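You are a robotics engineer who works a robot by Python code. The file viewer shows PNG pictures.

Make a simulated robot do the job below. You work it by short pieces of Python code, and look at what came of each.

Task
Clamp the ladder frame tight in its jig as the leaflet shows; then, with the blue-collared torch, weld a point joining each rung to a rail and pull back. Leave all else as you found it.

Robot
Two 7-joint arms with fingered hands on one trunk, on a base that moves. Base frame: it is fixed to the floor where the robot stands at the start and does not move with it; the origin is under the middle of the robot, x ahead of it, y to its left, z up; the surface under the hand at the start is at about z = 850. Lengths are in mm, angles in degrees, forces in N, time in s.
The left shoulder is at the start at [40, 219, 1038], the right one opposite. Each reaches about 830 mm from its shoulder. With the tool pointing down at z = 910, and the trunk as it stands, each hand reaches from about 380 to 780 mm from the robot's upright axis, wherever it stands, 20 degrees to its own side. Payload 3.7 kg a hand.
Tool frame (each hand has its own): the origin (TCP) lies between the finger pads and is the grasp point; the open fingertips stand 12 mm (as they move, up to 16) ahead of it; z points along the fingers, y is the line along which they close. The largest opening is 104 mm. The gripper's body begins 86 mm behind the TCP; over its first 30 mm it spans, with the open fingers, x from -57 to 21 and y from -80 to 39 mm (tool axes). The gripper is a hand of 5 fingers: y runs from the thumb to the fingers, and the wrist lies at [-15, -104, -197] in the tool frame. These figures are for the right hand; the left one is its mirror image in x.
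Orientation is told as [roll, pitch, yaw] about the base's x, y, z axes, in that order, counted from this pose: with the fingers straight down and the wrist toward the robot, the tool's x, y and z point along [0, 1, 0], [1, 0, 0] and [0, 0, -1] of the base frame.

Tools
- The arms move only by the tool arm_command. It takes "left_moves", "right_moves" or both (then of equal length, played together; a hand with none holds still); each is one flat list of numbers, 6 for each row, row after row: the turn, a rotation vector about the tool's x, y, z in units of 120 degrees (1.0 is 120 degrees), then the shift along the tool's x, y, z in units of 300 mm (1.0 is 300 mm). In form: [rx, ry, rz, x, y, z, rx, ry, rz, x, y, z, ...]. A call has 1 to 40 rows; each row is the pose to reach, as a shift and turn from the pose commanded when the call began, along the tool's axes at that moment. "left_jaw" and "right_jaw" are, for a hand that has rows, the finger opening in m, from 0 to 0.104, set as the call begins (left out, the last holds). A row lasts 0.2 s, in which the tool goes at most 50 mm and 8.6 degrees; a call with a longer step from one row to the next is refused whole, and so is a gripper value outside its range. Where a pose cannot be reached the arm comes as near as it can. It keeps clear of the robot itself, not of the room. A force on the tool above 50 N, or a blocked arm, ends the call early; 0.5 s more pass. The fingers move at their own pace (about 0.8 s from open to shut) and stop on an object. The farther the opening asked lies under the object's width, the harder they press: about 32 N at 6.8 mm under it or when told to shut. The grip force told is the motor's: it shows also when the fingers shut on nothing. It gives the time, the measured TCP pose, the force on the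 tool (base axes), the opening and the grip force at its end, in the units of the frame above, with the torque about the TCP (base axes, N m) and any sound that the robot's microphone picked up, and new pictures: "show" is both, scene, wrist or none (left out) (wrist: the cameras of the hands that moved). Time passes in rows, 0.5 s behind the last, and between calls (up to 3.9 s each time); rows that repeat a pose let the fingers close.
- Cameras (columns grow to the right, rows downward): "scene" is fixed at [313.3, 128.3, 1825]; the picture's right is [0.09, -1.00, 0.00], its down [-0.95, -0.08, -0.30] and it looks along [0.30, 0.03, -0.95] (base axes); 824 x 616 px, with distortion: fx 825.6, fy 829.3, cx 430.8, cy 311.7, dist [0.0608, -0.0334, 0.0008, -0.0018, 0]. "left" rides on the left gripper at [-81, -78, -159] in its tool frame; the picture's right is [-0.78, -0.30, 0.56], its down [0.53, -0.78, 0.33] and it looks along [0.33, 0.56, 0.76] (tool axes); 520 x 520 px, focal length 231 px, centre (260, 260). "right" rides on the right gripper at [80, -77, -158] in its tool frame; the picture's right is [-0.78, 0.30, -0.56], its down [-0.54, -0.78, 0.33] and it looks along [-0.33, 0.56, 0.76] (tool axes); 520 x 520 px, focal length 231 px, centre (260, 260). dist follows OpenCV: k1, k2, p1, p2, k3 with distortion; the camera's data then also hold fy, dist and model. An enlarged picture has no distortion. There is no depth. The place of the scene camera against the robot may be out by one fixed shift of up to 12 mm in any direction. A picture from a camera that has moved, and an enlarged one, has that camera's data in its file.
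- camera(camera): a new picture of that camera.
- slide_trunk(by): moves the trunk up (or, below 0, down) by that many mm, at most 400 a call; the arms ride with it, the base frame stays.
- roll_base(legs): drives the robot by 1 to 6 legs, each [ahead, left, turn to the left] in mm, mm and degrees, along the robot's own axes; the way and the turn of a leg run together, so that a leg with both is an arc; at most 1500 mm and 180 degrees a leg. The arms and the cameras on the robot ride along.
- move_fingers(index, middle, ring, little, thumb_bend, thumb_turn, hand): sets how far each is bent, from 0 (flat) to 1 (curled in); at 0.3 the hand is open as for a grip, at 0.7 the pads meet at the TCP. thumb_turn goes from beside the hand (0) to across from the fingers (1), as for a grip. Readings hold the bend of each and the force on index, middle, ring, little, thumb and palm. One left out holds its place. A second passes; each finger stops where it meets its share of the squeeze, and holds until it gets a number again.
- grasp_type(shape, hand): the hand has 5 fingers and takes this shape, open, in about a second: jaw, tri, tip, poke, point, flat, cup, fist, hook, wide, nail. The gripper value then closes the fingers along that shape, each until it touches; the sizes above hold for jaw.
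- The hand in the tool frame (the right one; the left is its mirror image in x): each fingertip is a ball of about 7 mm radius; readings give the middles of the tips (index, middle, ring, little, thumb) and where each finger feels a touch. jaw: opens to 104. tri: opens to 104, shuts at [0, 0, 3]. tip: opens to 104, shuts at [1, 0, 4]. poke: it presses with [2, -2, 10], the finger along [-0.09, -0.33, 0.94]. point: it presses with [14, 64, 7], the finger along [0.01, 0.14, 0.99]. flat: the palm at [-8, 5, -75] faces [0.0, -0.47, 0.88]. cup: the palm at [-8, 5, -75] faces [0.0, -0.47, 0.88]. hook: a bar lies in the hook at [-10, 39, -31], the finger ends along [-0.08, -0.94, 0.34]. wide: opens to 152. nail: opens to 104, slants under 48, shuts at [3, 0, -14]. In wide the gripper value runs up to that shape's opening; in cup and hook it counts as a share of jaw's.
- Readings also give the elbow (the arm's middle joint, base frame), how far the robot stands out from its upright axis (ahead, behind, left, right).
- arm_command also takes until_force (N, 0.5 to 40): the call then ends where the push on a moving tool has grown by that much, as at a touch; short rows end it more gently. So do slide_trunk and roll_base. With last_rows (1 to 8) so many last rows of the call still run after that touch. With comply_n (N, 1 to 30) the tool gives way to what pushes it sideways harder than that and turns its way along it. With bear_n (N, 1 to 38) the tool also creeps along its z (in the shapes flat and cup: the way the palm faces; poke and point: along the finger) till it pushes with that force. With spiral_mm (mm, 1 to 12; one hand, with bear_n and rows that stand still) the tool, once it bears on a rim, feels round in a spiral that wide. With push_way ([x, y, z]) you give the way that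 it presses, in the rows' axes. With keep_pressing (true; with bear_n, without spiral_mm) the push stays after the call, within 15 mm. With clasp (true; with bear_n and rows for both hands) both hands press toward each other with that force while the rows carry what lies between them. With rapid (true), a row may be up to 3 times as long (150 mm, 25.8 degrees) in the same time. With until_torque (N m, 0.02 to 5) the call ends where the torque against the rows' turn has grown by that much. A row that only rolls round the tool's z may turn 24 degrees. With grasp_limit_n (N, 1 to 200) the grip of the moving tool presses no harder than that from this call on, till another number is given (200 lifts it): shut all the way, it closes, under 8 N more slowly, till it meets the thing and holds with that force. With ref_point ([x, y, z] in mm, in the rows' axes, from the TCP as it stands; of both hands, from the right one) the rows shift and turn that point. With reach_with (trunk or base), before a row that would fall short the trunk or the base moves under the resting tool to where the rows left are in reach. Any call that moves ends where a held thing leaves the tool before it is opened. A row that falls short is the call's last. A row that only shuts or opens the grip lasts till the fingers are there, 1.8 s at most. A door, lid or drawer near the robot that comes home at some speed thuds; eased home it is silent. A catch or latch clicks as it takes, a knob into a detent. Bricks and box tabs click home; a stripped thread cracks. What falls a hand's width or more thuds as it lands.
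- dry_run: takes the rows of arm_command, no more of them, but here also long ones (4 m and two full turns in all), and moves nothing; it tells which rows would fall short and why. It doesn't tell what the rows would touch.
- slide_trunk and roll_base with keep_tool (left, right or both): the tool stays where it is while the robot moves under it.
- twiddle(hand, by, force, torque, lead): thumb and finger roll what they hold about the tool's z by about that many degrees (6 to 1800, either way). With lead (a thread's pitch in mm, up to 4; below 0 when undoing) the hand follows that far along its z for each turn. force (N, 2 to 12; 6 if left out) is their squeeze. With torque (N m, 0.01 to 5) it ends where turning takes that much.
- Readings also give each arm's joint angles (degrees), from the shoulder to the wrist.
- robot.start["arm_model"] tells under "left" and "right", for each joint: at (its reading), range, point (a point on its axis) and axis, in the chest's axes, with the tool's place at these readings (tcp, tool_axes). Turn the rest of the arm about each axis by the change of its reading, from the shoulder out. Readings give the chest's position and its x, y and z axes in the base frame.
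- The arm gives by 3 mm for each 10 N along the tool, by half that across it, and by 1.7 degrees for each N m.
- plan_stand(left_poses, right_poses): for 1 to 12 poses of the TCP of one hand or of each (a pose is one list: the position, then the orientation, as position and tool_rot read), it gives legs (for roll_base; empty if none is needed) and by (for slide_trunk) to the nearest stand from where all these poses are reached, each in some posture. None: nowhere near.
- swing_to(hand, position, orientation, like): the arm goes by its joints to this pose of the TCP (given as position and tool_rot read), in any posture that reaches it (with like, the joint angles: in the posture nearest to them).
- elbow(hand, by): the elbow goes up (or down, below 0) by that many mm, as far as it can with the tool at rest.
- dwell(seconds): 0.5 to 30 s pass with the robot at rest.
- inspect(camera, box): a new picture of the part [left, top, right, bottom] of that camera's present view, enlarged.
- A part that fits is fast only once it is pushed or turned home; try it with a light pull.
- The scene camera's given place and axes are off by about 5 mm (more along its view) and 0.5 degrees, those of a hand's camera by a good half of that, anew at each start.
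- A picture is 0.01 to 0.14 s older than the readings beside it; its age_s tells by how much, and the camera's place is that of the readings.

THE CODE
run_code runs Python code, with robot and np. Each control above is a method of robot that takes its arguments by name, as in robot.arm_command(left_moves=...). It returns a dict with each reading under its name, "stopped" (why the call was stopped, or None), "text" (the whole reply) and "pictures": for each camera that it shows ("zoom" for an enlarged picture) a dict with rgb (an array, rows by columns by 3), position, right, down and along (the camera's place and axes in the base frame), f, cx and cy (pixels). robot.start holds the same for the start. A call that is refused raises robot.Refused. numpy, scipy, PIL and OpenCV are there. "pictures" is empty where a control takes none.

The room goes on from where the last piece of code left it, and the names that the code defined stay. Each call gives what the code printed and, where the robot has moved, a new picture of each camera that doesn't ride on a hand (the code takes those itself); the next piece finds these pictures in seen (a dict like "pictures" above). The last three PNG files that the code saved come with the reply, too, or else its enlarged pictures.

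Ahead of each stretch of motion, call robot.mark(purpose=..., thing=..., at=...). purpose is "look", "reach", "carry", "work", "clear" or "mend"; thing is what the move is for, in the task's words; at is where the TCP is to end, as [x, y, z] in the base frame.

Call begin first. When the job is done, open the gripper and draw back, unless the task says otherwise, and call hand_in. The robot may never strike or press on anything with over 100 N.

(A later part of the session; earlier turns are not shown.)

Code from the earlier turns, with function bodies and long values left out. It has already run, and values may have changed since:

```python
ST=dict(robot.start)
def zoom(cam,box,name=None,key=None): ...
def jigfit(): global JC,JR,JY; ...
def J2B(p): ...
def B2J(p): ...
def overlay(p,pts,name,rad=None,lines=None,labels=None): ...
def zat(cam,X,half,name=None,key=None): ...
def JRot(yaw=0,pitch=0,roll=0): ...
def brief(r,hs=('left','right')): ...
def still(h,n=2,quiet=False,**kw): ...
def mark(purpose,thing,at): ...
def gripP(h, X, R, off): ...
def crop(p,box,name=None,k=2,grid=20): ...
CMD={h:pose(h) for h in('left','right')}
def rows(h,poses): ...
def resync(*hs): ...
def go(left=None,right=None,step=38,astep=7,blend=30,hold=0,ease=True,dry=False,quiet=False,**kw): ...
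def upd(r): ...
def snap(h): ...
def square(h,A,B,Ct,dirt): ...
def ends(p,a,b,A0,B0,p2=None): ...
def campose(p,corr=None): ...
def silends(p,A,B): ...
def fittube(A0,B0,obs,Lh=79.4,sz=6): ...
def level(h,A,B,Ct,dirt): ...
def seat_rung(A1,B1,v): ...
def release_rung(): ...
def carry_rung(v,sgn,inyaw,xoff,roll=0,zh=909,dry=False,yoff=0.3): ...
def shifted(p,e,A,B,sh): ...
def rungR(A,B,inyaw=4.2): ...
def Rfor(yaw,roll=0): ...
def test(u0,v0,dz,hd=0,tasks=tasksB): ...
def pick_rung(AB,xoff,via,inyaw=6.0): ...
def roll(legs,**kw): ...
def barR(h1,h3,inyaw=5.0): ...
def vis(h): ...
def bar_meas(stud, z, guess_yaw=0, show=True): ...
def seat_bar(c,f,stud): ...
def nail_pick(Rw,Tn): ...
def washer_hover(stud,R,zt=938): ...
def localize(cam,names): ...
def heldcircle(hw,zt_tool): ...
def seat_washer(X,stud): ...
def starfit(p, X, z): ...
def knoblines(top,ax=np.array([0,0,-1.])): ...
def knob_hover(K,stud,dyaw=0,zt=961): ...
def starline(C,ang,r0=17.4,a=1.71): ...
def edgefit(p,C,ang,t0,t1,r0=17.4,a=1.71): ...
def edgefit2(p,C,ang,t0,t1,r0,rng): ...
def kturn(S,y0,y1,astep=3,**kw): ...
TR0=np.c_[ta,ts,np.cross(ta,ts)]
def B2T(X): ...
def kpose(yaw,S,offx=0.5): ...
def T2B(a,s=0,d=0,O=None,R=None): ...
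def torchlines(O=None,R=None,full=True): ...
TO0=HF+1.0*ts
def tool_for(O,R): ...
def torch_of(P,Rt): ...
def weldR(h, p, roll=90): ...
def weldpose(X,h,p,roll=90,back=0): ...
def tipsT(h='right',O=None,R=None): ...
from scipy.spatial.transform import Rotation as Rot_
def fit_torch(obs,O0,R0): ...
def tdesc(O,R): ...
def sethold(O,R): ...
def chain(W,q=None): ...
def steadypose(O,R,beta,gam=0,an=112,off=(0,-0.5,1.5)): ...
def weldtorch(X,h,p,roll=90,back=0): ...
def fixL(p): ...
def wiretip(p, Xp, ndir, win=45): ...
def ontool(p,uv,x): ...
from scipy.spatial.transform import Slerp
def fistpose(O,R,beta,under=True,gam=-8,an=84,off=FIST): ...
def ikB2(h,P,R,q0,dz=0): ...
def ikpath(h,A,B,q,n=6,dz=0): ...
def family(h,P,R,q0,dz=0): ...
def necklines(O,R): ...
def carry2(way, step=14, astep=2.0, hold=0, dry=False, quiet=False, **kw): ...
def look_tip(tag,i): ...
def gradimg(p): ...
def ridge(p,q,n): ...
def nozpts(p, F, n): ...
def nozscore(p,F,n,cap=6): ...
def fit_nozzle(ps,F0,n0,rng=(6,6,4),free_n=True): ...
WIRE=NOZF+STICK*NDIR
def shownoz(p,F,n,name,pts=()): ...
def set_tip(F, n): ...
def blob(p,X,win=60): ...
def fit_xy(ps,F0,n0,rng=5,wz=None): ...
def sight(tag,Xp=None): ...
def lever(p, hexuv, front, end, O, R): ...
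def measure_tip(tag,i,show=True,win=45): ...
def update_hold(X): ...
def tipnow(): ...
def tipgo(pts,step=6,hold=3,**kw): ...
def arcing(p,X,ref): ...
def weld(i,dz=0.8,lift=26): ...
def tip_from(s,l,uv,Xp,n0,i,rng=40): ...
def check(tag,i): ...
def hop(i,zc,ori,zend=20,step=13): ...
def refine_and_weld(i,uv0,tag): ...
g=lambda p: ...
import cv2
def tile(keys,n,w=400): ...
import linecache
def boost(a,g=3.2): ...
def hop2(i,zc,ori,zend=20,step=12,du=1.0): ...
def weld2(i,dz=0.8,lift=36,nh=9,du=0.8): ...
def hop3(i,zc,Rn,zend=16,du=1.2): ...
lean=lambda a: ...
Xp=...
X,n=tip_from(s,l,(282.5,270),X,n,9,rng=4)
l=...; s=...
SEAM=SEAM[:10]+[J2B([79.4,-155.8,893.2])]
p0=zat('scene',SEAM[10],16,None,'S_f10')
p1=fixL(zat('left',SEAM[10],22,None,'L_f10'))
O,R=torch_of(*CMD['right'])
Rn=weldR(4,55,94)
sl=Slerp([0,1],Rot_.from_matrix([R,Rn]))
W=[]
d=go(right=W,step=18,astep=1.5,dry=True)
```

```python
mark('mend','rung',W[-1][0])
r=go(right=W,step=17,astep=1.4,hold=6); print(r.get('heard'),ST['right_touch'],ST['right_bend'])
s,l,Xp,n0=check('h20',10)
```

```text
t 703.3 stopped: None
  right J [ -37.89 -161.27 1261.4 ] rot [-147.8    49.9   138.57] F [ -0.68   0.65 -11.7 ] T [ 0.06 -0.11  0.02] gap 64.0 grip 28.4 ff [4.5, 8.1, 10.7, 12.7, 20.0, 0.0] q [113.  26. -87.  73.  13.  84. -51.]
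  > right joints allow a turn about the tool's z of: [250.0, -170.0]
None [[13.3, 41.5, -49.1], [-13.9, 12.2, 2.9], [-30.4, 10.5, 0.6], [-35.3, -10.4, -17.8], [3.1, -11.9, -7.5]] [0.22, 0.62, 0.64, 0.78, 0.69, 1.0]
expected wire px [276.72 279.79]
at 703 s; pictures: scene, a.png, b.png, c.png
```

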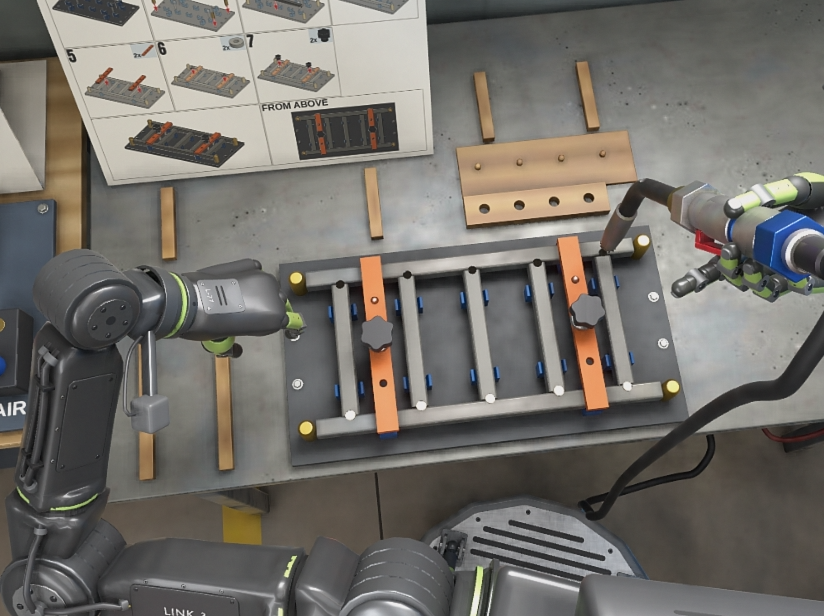

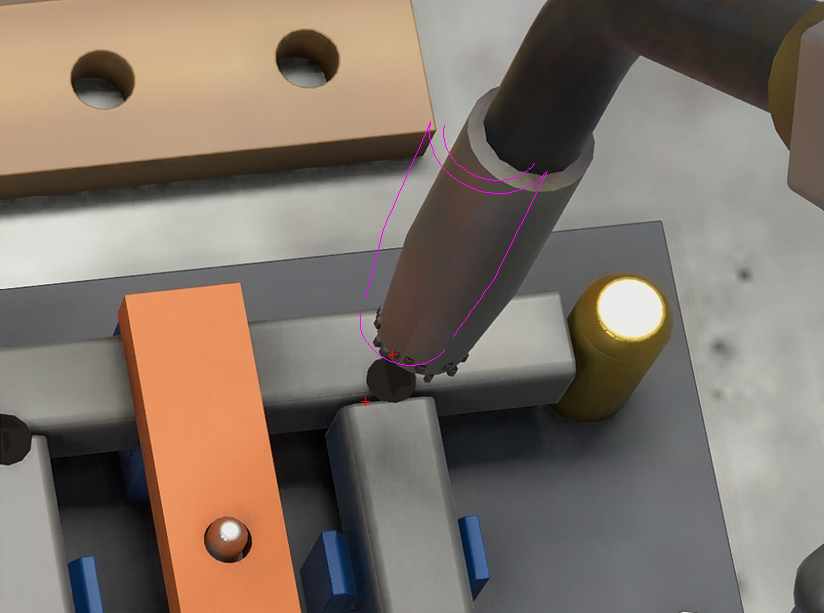

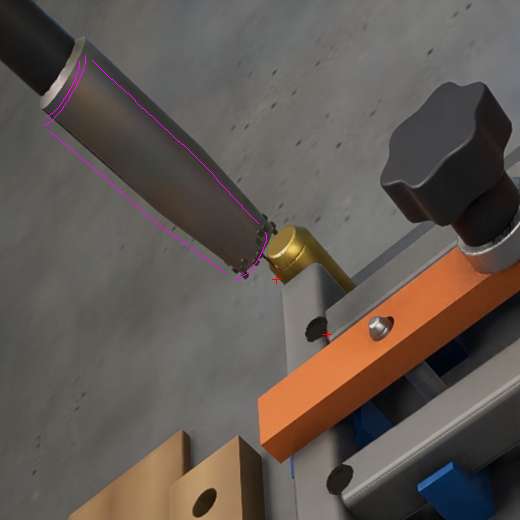

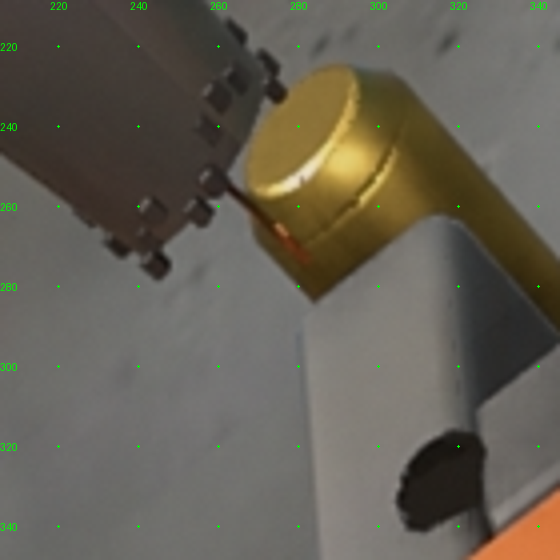

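```python
n1=n0+JR@np.array([-0.02,0.08,0]); n1/=np.linalg.norm(n1)
X,n=tip_from(s,l,(282,273.8),Xp,n1,10,rng=12); X,n=tip_from(s,l,(282,273.8),X,n,10,rng=4); update_hold(X)
mark('mend','rung',CMD['right'][0]+SEAM[10]+[0,0,15]-tipnow())
r=tipgo([SEAM[10]+JR@np.array([0.5,0,15])],step=4,hold=4)
print(r.get('heard'), r['right_bend'])
s,l,Xp,n0=check('h21',10)
```

```text
tip [  77.16 -157.28  918.9 ] to seam [-2.24 -1.48 25.7 ] score 20.7 dir [-0.14  0.11 -0.98]
tip [  77.16 -157.28  918.9 ] to seam [-2.24 -1.48 25.7 ] score 20.7 dir [-0.14  0.11 -0.98]
t 705.1 stopped: None
  right J [ -37.21 -159.47 1251.6 ] rot [-147.8    49.9   138.57] F [ -0.65  -0.17 -10.9 ] T [ 0.08 -0.18  0.02] gap 64.0 grip 27.4 ff [4.5, 8.1, 10.6, 12.7, 19.9, 0.0] q [112.  26. -87.  73.  12.  84. -52.]
  > right joints allow a turn about the tool's z of: [250.0, -170.0]
None [0.22, 0.62, 0.64, 0.78, 0.69, 1.0]
expected wire px [279.81 274.57]
at 705 s; pictures: scene, a.png, b.png, c.png
```

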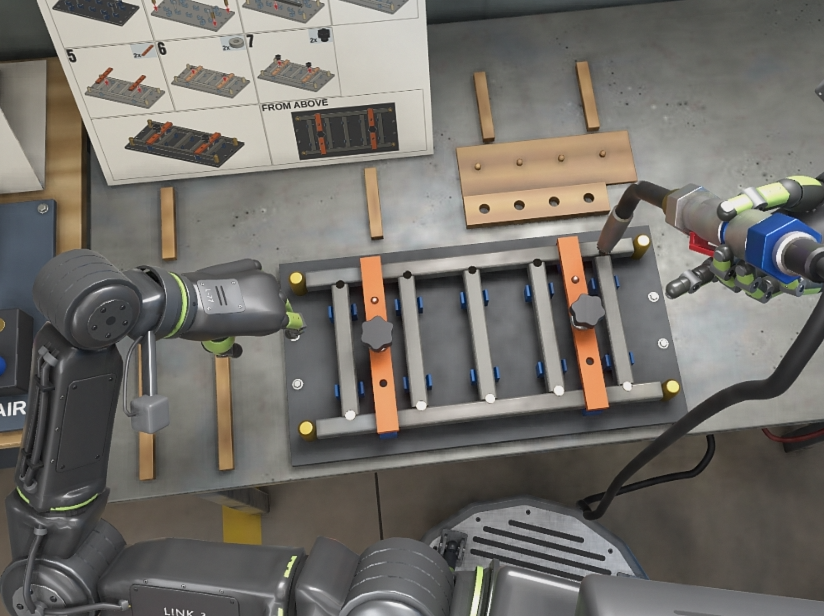

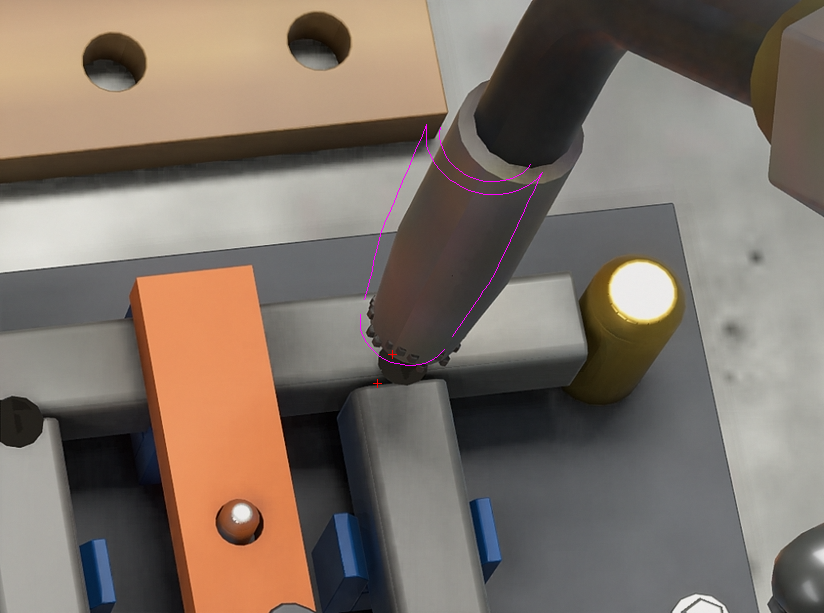

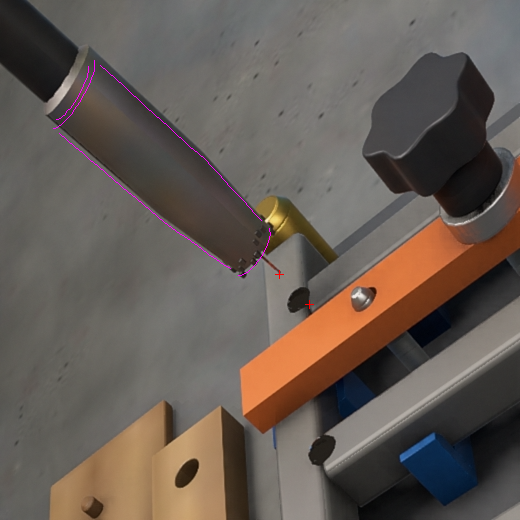

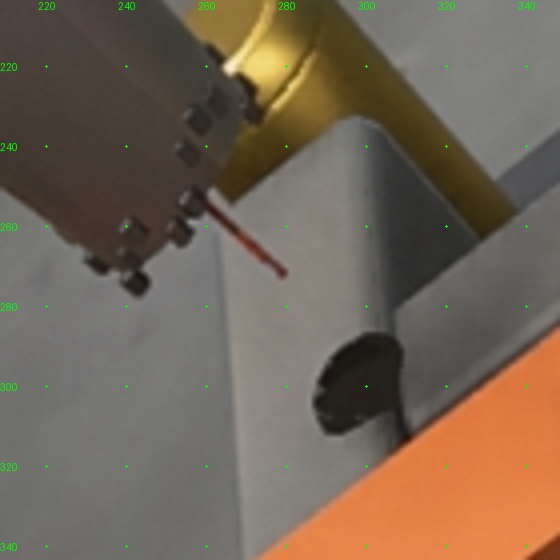

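```python
X,n=tip_from(s,l,(279.8,272),Xp,n,10,rng=5); print('seen minus model',JR.T@(X-Xp))
if np.linalg.norm(X-Xp)<4:
    update_hold(X)
    ok,lw=weld2(10,dz=0.8,lift=56,nh=9,du=0.0)
    cv2.imwrite('b.png',lw['rgb'][:,:,::-1])
    s=zat('scene',SEAM[10],45,None,'S_w11'); cv2.imwrite('a.png',s['rgb'][:,:,::-1])
    l=fixL(zat('left',SEAM[10],35,None,'L_w11b')); cv2.imwrite('c.png',l['rgb'][:,:,::-1])
```

```text
tip [  79.65 -156.74  908.41] to seam [ 0.25 -0.94 15.21] score 22.4 dir [-0.14  0.1  -0.98]
seen minus model [-0.25 -0.94  0.21]
t 706.8 stopped: None
  right J [ -36.92 -157.59 1237.1 ] rot [-147.8    49.9   138.57] F [ -0.33  -0.13 -10.8 ] T [ 0.09 -0.14 -0.01] gap 64.0 grip 28.0 ff [4.4, 8.1, 10.5, 12.7, 20.0, 0.2] q [111.  27. -87.  75.  12.  83. -53.]
  > right joints allow a turn about the tool's z of: [250.0, -170.0]
arc? (0.0, 36.8171768707483)
t 710.5 stopped: None
  right J [ -35.32 -160.69 1293.1 ] rot [-147.6    49.9   138.57] F [ -0.14  -0.18 -11.4 ] T [ 0.09 -0.2   0.  ] gap 64.0 grip 28.3 ff [4.3, 8.1, 10.8, 12.7, 19.9, 0.1] q [116.  24. -86.  67.  14.  86. -48.]
  > right joints allow a turn about the tool's z of: [360.0, -160.0]
arc from about 706.3 lifted by 710.5 None
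at 711 s; pictures: scene, b.png, a.png, c.png
```

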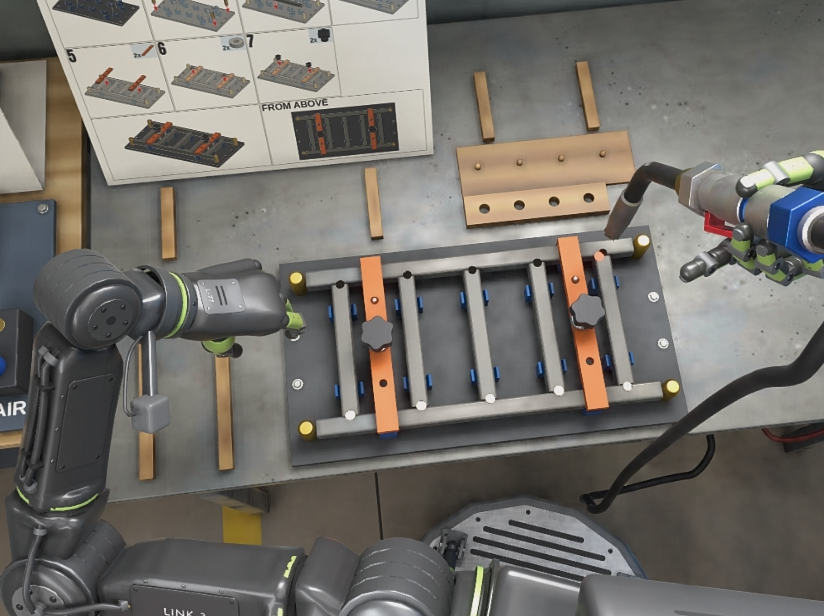

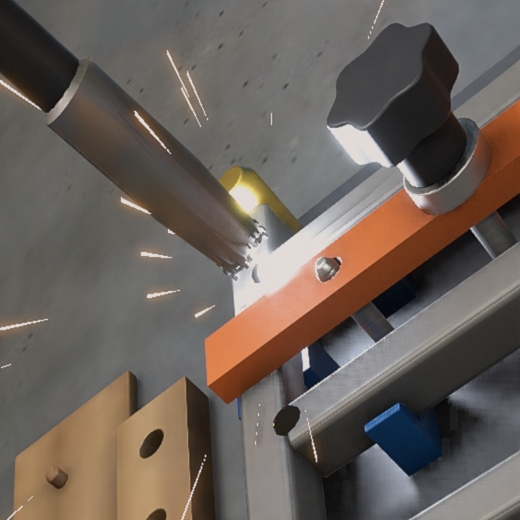

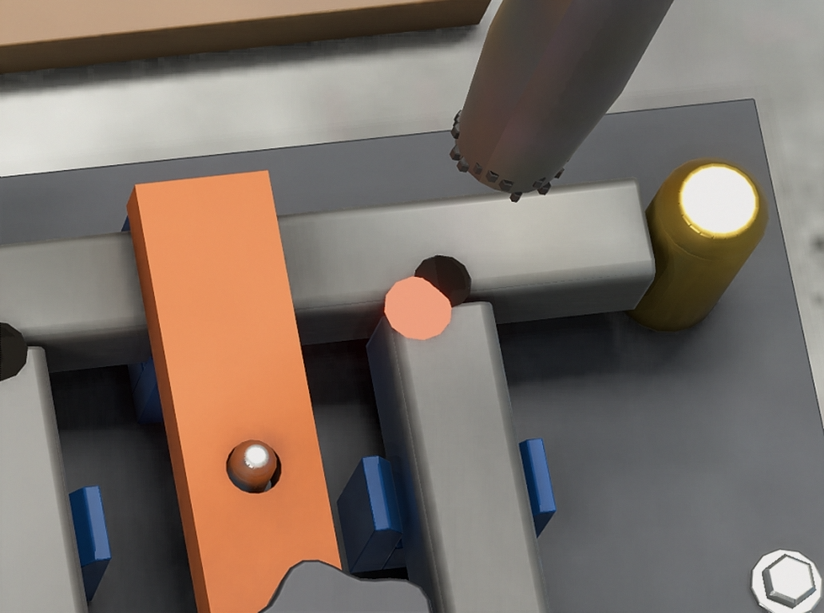

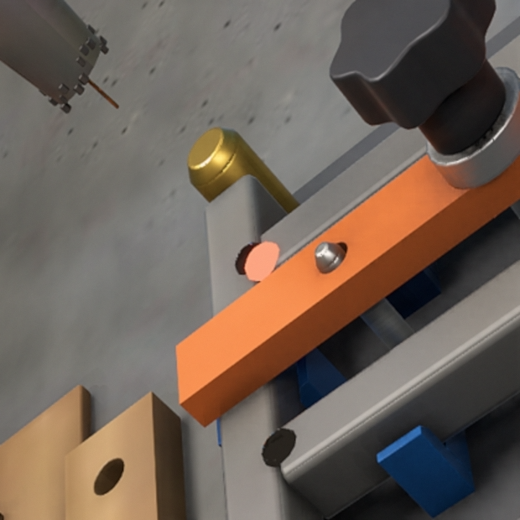

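```python
pa=zoom('right',[215,165,335,285],None,'R_on')
mark('clear','blue-collared torch',CMD['right'][0])
r=upd(robot.move_fingers(hand='right',index=0.0))
print(r.get('heard'), r['right_bend'], r['right_finger forces'], r.get('right_touch'), r['right_fingertips'])
r=upd(robot.dwell(seconds=1.5)); print(r.get('heard'), r['right_bend'], r['right_finger forces'], r.get('right_touch'), r['right_fingertips'])
pb=zoom('right',[215,165,335,285],None,'R_off'); cv2.imwrite('c.png',np.hstack([pa['rgb'],pb['rgb']])[:,:,::-1])
O,R=torch_of(*CMD['right'])
s2=zat('scene',O-10*R[:,0],100,None,'S_g5'); cv2.imwrite('a.png',s2['rgb'][:,:,::-1])
p2=zoom('right',[180,110,360,400],None,'R_g5b'); overlay(p2,[],'b.png',lines=torchlines(O,R))
```

```text
None [0.0, 0.61, 0.64, 0.79, 0.75, 1.0] [0.0, 9.3, 11.2, 6.4, 19.1, 0.0] [None, [-13.7, 13.2, 3.0], [-31.0, 10.7, 1.0], [-35.5, -9.6, -19.7], [2.7, -11.0, -8.3]] [[10.0, 96.6, -26.2], [-15.2, 16.4, 5.9], [-32.9, 13.1, 2.2], [-39.2, -6.9, -25.4], [5.7, -5.4, 3.1]]
None [0.0, 0.61, 0.64, 0.78, 0.76, 0.99] [0.0, 10.7, 10.4, 8.5, 18.3, 0.0] [None, [-13.9, 13.3, 3.1], [-31.0, 10.0, 1.1], [-34.4, -10.0, -17.9], [2.3, -11.3, -9.2]] [[10.5, 96.1, -25.0], [-15.2, 16.4, 5.9], [-32.9, 13.1, 2.2], [-39.9, -7.7, -23.7], [7.2, -6.3, 2.7]]
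at 714 s; pictures: scene, c.png, a.png, b.png
```

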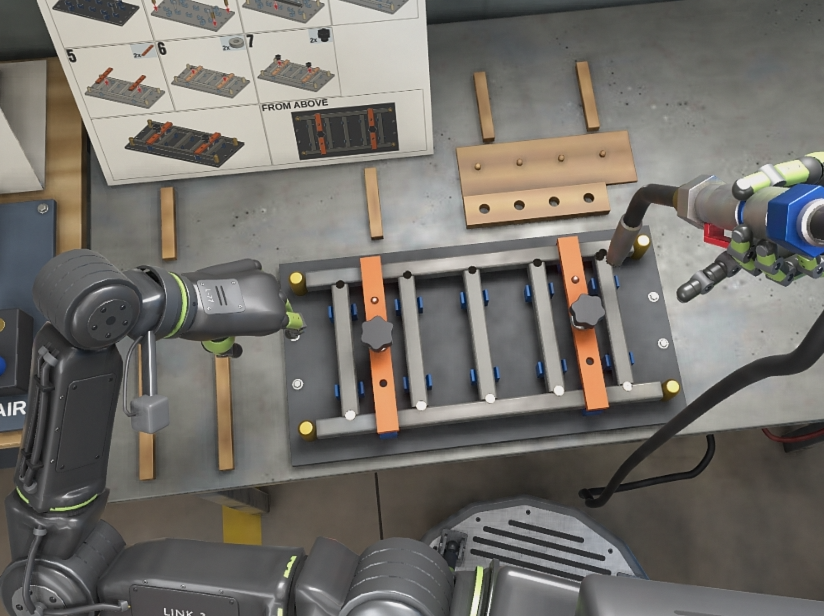

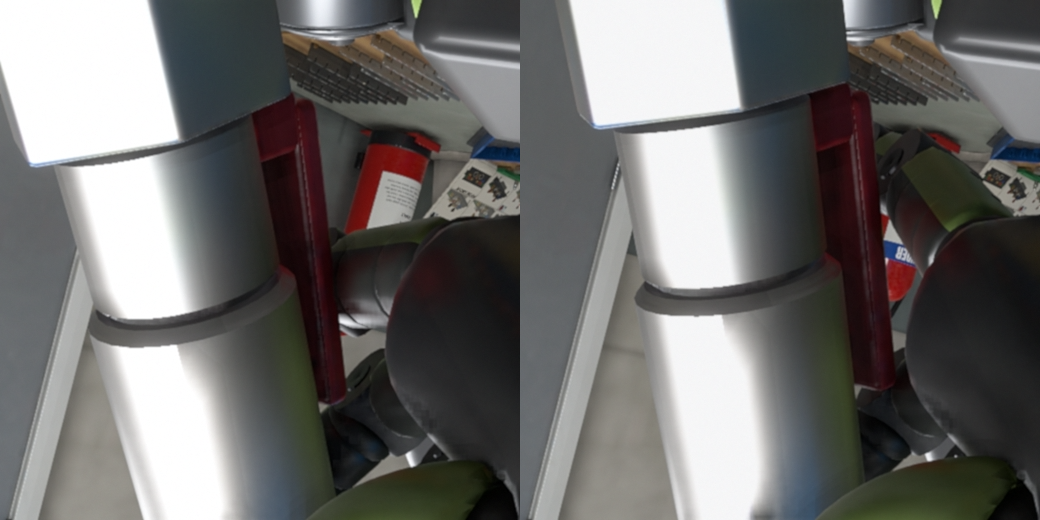

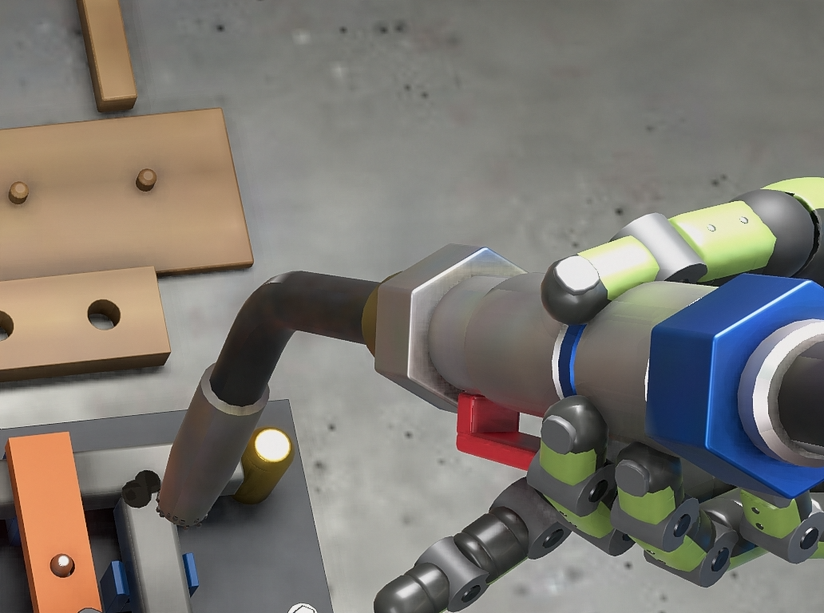

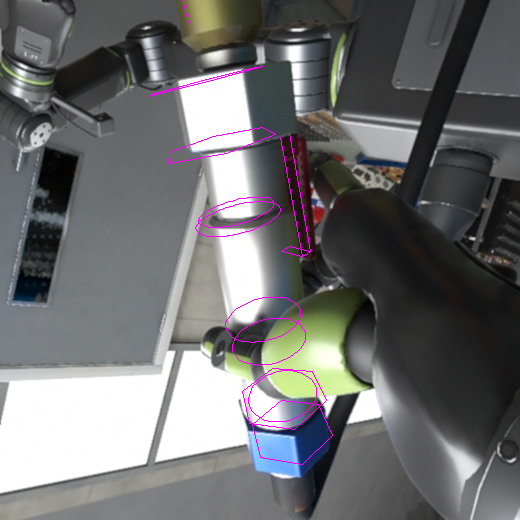

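```python
s=zat('scene',SEAM[10],12,None,'S_b10'); cv2.imwrite('a.png',np.vstack([s['rgb'],boost(s['rgb'],3)])[:,:,::-1])
l=zat('left',SEAM[10],10,None,'L_b10'); cv2.imwrite('b.png',np.hstack([l['rgb'],boost(l['rgb'],3)])[:,:,::-1])
ims=[]
for i in range(5,10):
    s=zat('scene',SEAM[i],12,None,'S_c%d'%i); ims.append(cv2.resize(s['rgb'],(412,308)))
ims.append(cv2.resize(zat('scene',SEAM[2],12,None,'tmp')['rgb'],(412,308)))
cv2.imwrite('c.png',np.vstack([np.hstack(ims[:3]),np.hstack(ims[3:])])[:,:,::-1])
```

```text
at 714 s; pictures: a.png, b.png, c.png
```

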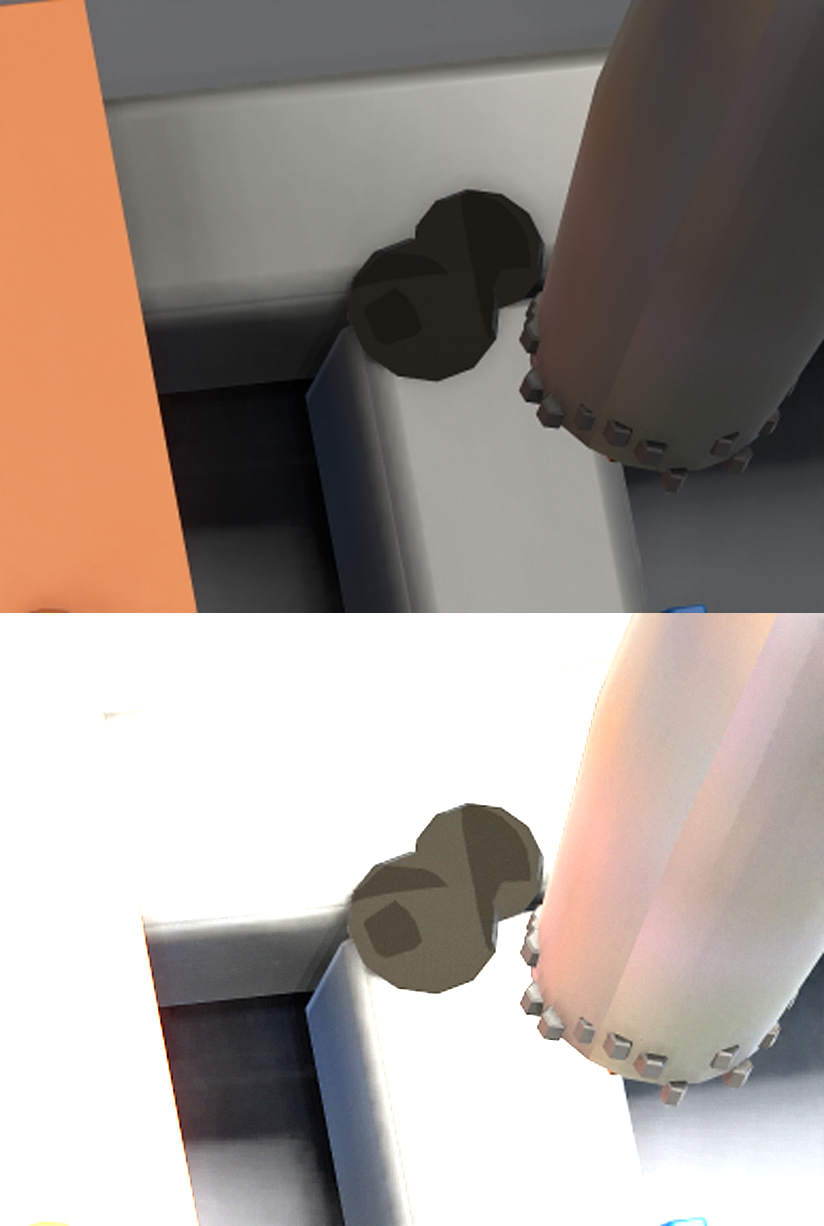

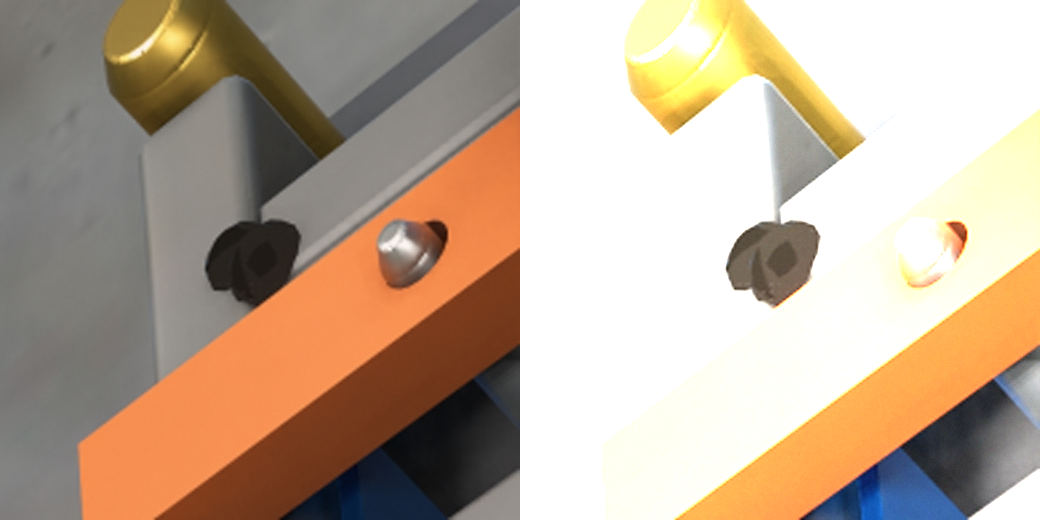

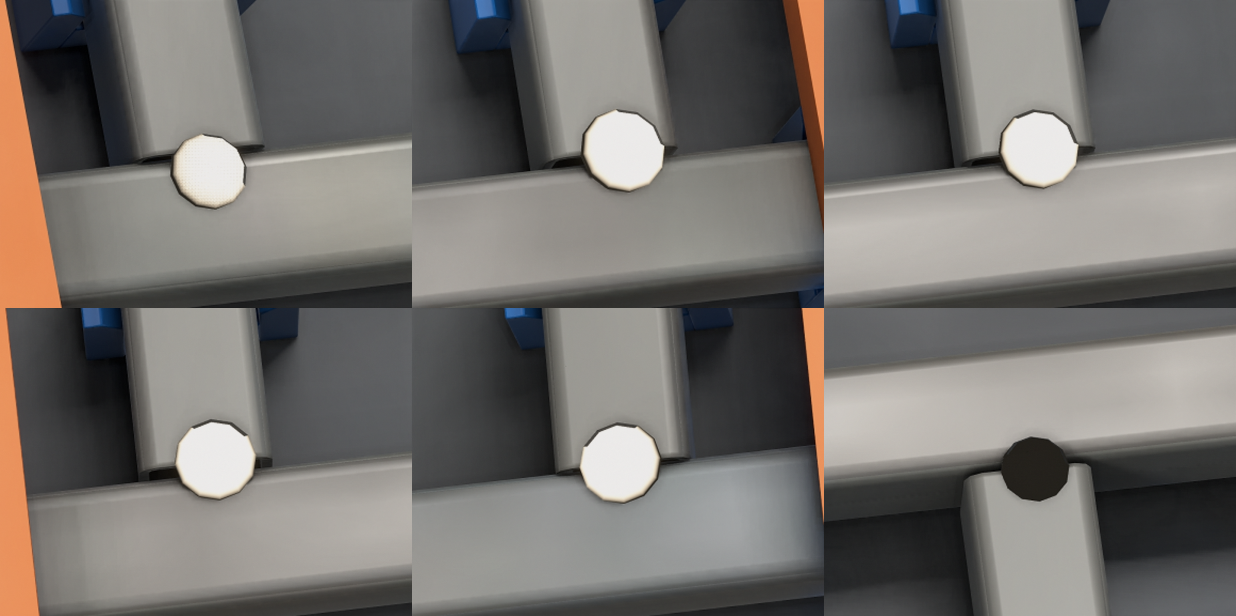

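```python
ks=[k for k in linecache.cache if k.startswith('code')]
resync('left')
RL_=JRot(-89,0); TL_=gripP('left',J2B([0,0,884.0]),RL_,[0,0,3]); print(B2J(TL_))
WL=[(J2B([-2,60,988]),JRot(-86,0),40),(TL_+[0,0,50],RL_,20),(TL_+[0,0,24],RL_)]
d=go(left=WL+[(TL_,RL_)],step=32,astep=5,dry=True)
if 'every row is in reach' in d['text']:
    mark('reach','rung',TL_)
    r=go(left=WL,step=32,astep=5,hold=0)
    s=zat('scene',J2B([0,0,900]),60,'a.png','S_pull0'); l=zat('left',J2B([0,0,895]),70,'b.png','L_pull0')
```

```text
[  0.   0. 887.]
12 rows; every row is in reach
left fingertips at the last pose, as now bent (base frame): [[587.0, 58.0, 883.0], [588.0, 93.0, 934.0], [603.0, 100.0, 942.0], [613.0, 104.0, 948.0], [574.0, 117.0, 883.0]]
t 716.5 stopped: None
  left J [  1.08  -0.55 911.7 ] rot [  0.3    0.   -88.73] F [ 0.31 -0.47  0.5 ] T [ 0.03  0.   -0.01] gap 43.9 grip 0.0 ff [0.1, 0.1, 0.0, 0.1, 0.0, 0.0] q [ 116.   75. -100.  126.  115.  -62.  -19.]
  > left joints allow a turn about the tool's z of: [170.0, -60.0]
at 716 s; pictures: scene, a.png, b.png
```

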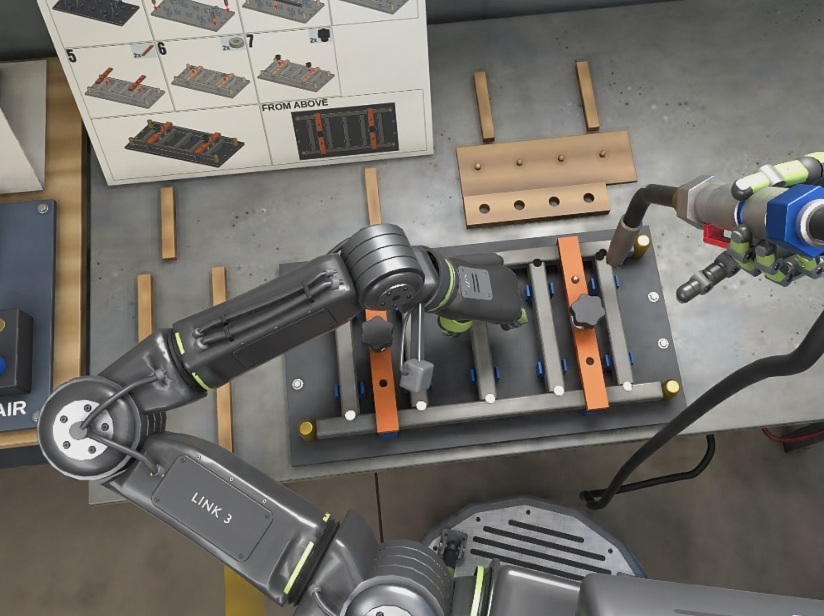

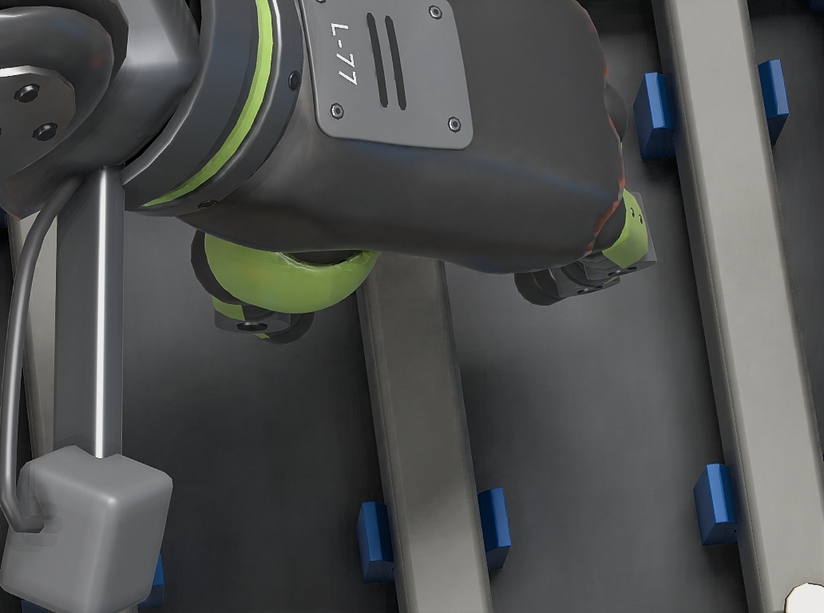

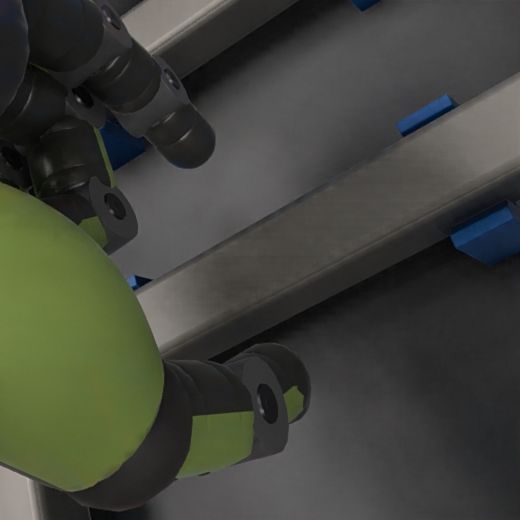

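```python
r=go(left=[(TL_,RL_)],step=14,hold=0,quiet=True)
r=still('left',2,left_jaw=0.012,grasp_limit_n=16); print(ST['left_touch'])
a0=zat('scene',SEAM[7],22,None,'S_pull1'); F0_=np.array(r['left_force']); z0_=r['left_position'][2]
Pc,Rc=CMD['left']; mark('work','rung',Pc+[0,0,4])
r=upd(robot.arm_command(left_moves=rows('left',[(Pc+[0,0,z],Rc) for z in (1,2,3,4,5,6)]),until_force=7)); brief(r,['left']); print('dz',r['left_position'][2]-z0_,'dF',np.array(r['left_force'])-F0_,r.get('heard'),ST['left_touch'])
a1=zat('scene',SEAM[7],22,None,'S_pull2')
cv2.imwrite('a.png',np.hstack([cv2.resize(a0['rgb'],(618,462)),cv2.resize(a1['rgb'],(618,462))])[:,:,::-1])
l=zat('left',J2B([-30,0,890]),80,'b.png','L_pull2')
```

```text
t 719.2 stopped: None
  left J [  2.66   1.16 886.4 ] rot [  0.2   -0.2  -88.53] F [ 2.8  -0.28  0.1 ] T [-0.04 -0.06  0.09] gap 15.8 grip 16.1 ff [13.4, 0.0, 0.1, 0.0, 13.6, 0.1] q [ 113.   76. -102.  128.  112.  -59.  -19.]
  > left joints allow a turn about the tool's z of: [180.0, -50.0]
[[-2.9, 10.8, 4.0], None, None, None, [-0.6, -9.6, 2.6]]
t 720.8 stopped: stopped in row 6 (left hand): the force on the tool changed by as much as was asked; the commanded pose now lies on the row's line, as far along as the tool got
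  left J [  1.07   0.88 886.4 ] rot [  0.2    0.   -88.73] F [ 0.    0.51 -2.  ] T [0.04 0.01 0.  ] gap 15.4 grip 12.5 ff [11.3, 0.0, 0.0, 0.0, 11.7, 0.0] q [ 112.   76. -101.  128.  112.  -59.  -20.]
  > left joints allow a turn about the tool's z of: [180.0, -50.0]
  > stopped in row 6 (left hand): the force on the tool changed by as much as was asked; the commanded pose now lies on the row's line, as far along as the tool got
dz 0.0 dF [-2.9  0.2 -2.1] None [[-1.3, 10.2, 3.7], None, None, None, [-0.9, -10.2, 2.9]]
at 721 s; pictures: scene, a.png, b.png
```

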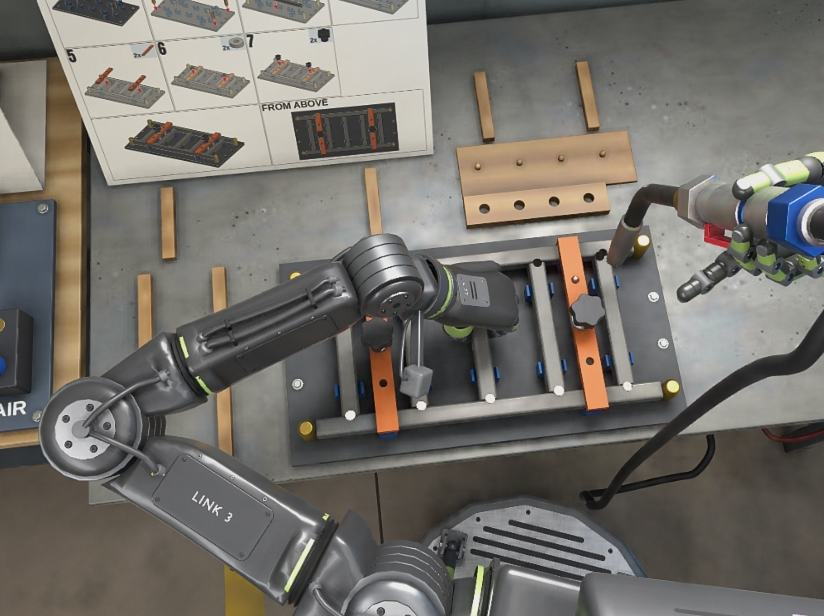

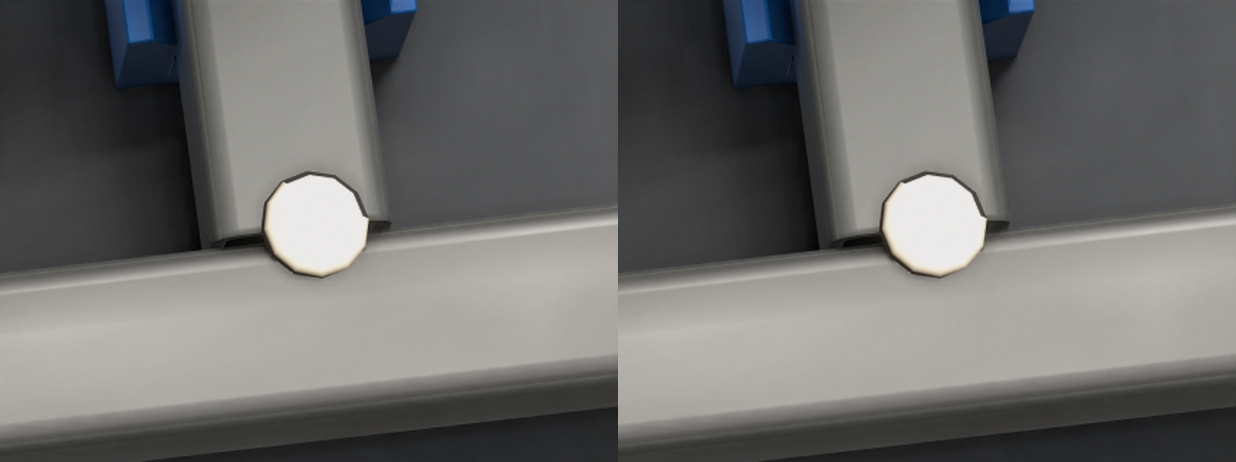

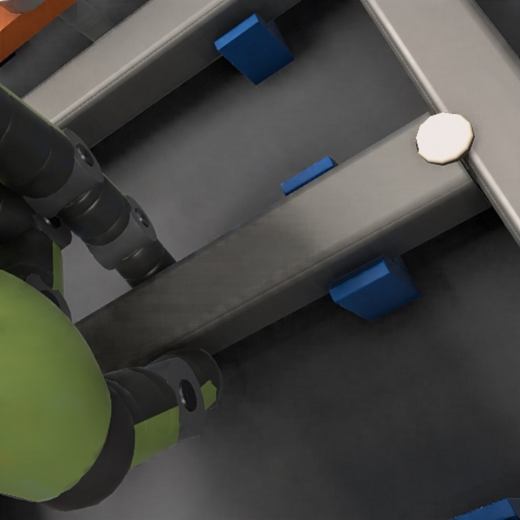

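```python
resync('left'); Pc,Rc=CMD['left']
LEND=(J2B([-10,290,1050]),JRot(-72,0))
mark('clear','rung',LEND[0])
r=still('left',1,quiet=True,left_jaw=0.044); resync('left'); Pc,Rc=CMD['left']
r=go(left=[(Pc+[0,0,105],Rc,45),LEND],step=36,astep=5)
O,R=torch_of(*CMD['right'])
s2=zat('scene',O+20*R[:,0],110,None,'S_g6'); overlay(s2,[],'a.png',lines=torchlines(O,R))
p2=zoom('right',[180,90,360,400],None,'R_g6'); cv2.imwrite('b.png',p2['rgb'][:,:,::-1])
l2=snap('left'); overlay(l2,[TO0,TO0+TR0@WIRE],'c.png',lines=torchlines(O,R))
```

```text
t 725.4 stopped: None
  left J [  -9.54  290.71 1050.1 ] rot [ -0.3   -0.2  -72.13] F [ 0.33  0.13 -0.4 ] T [ 0.    0.01 -0.03] gap 44.0 grip 0.1 ff [0.1, 0.1, 0.0, 0.1, 0.0, 0.1] q [ 126.   98.  -73.   97.  124. -115.  -33.]
  > left joints allow a turn about the tool's z of: [0.0, -220.0]
at 726 s; pictures: scene, a.png, b.png, c.png
```

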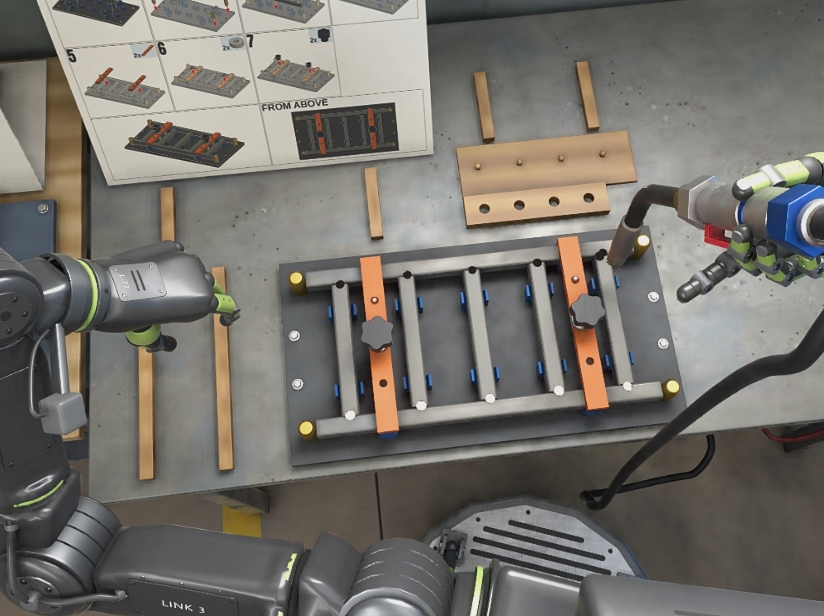

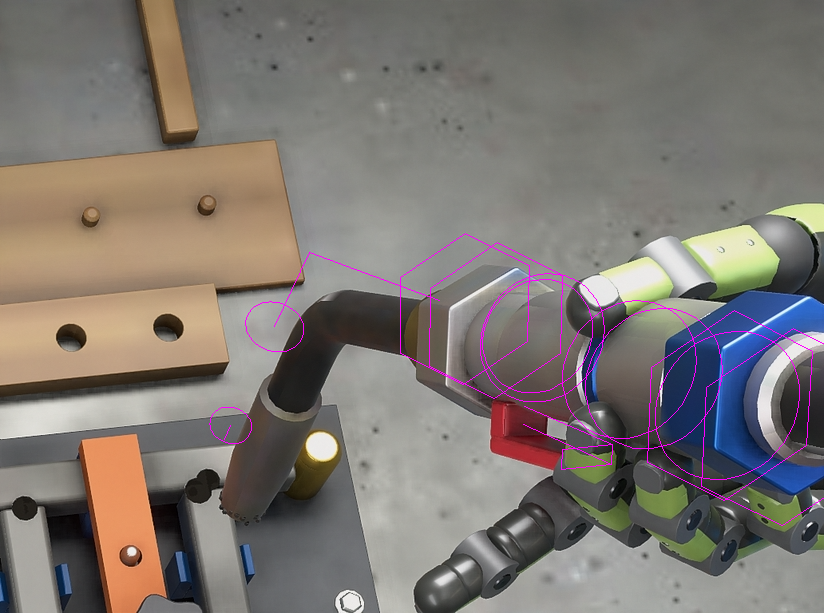

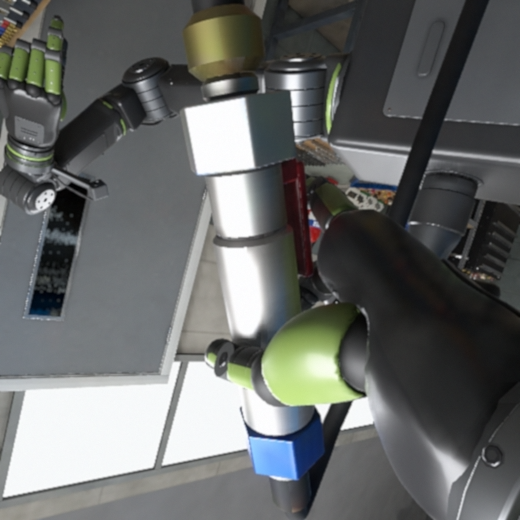

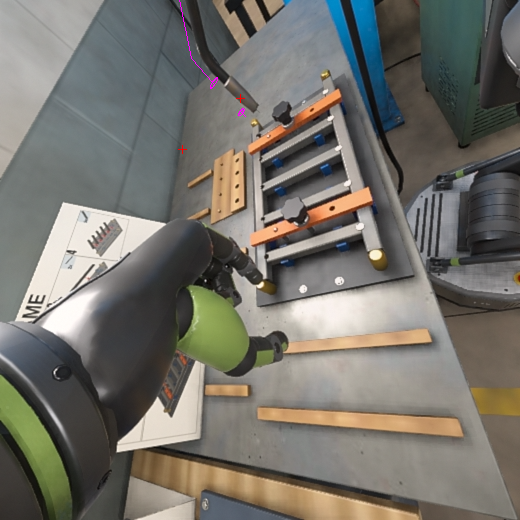

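```python
crop(s2,[400,250,824,480],'a.png',3); crop(p2,[170,70,340,290],'b.png',4)
l3=zat('left',J2B([55,-170,960]),40,None,'L_g6'); crop(l3,[0,0,520,520],'c.png',2)
```

```text
at 726 s; pictures: a.png, b.png, c.png
```

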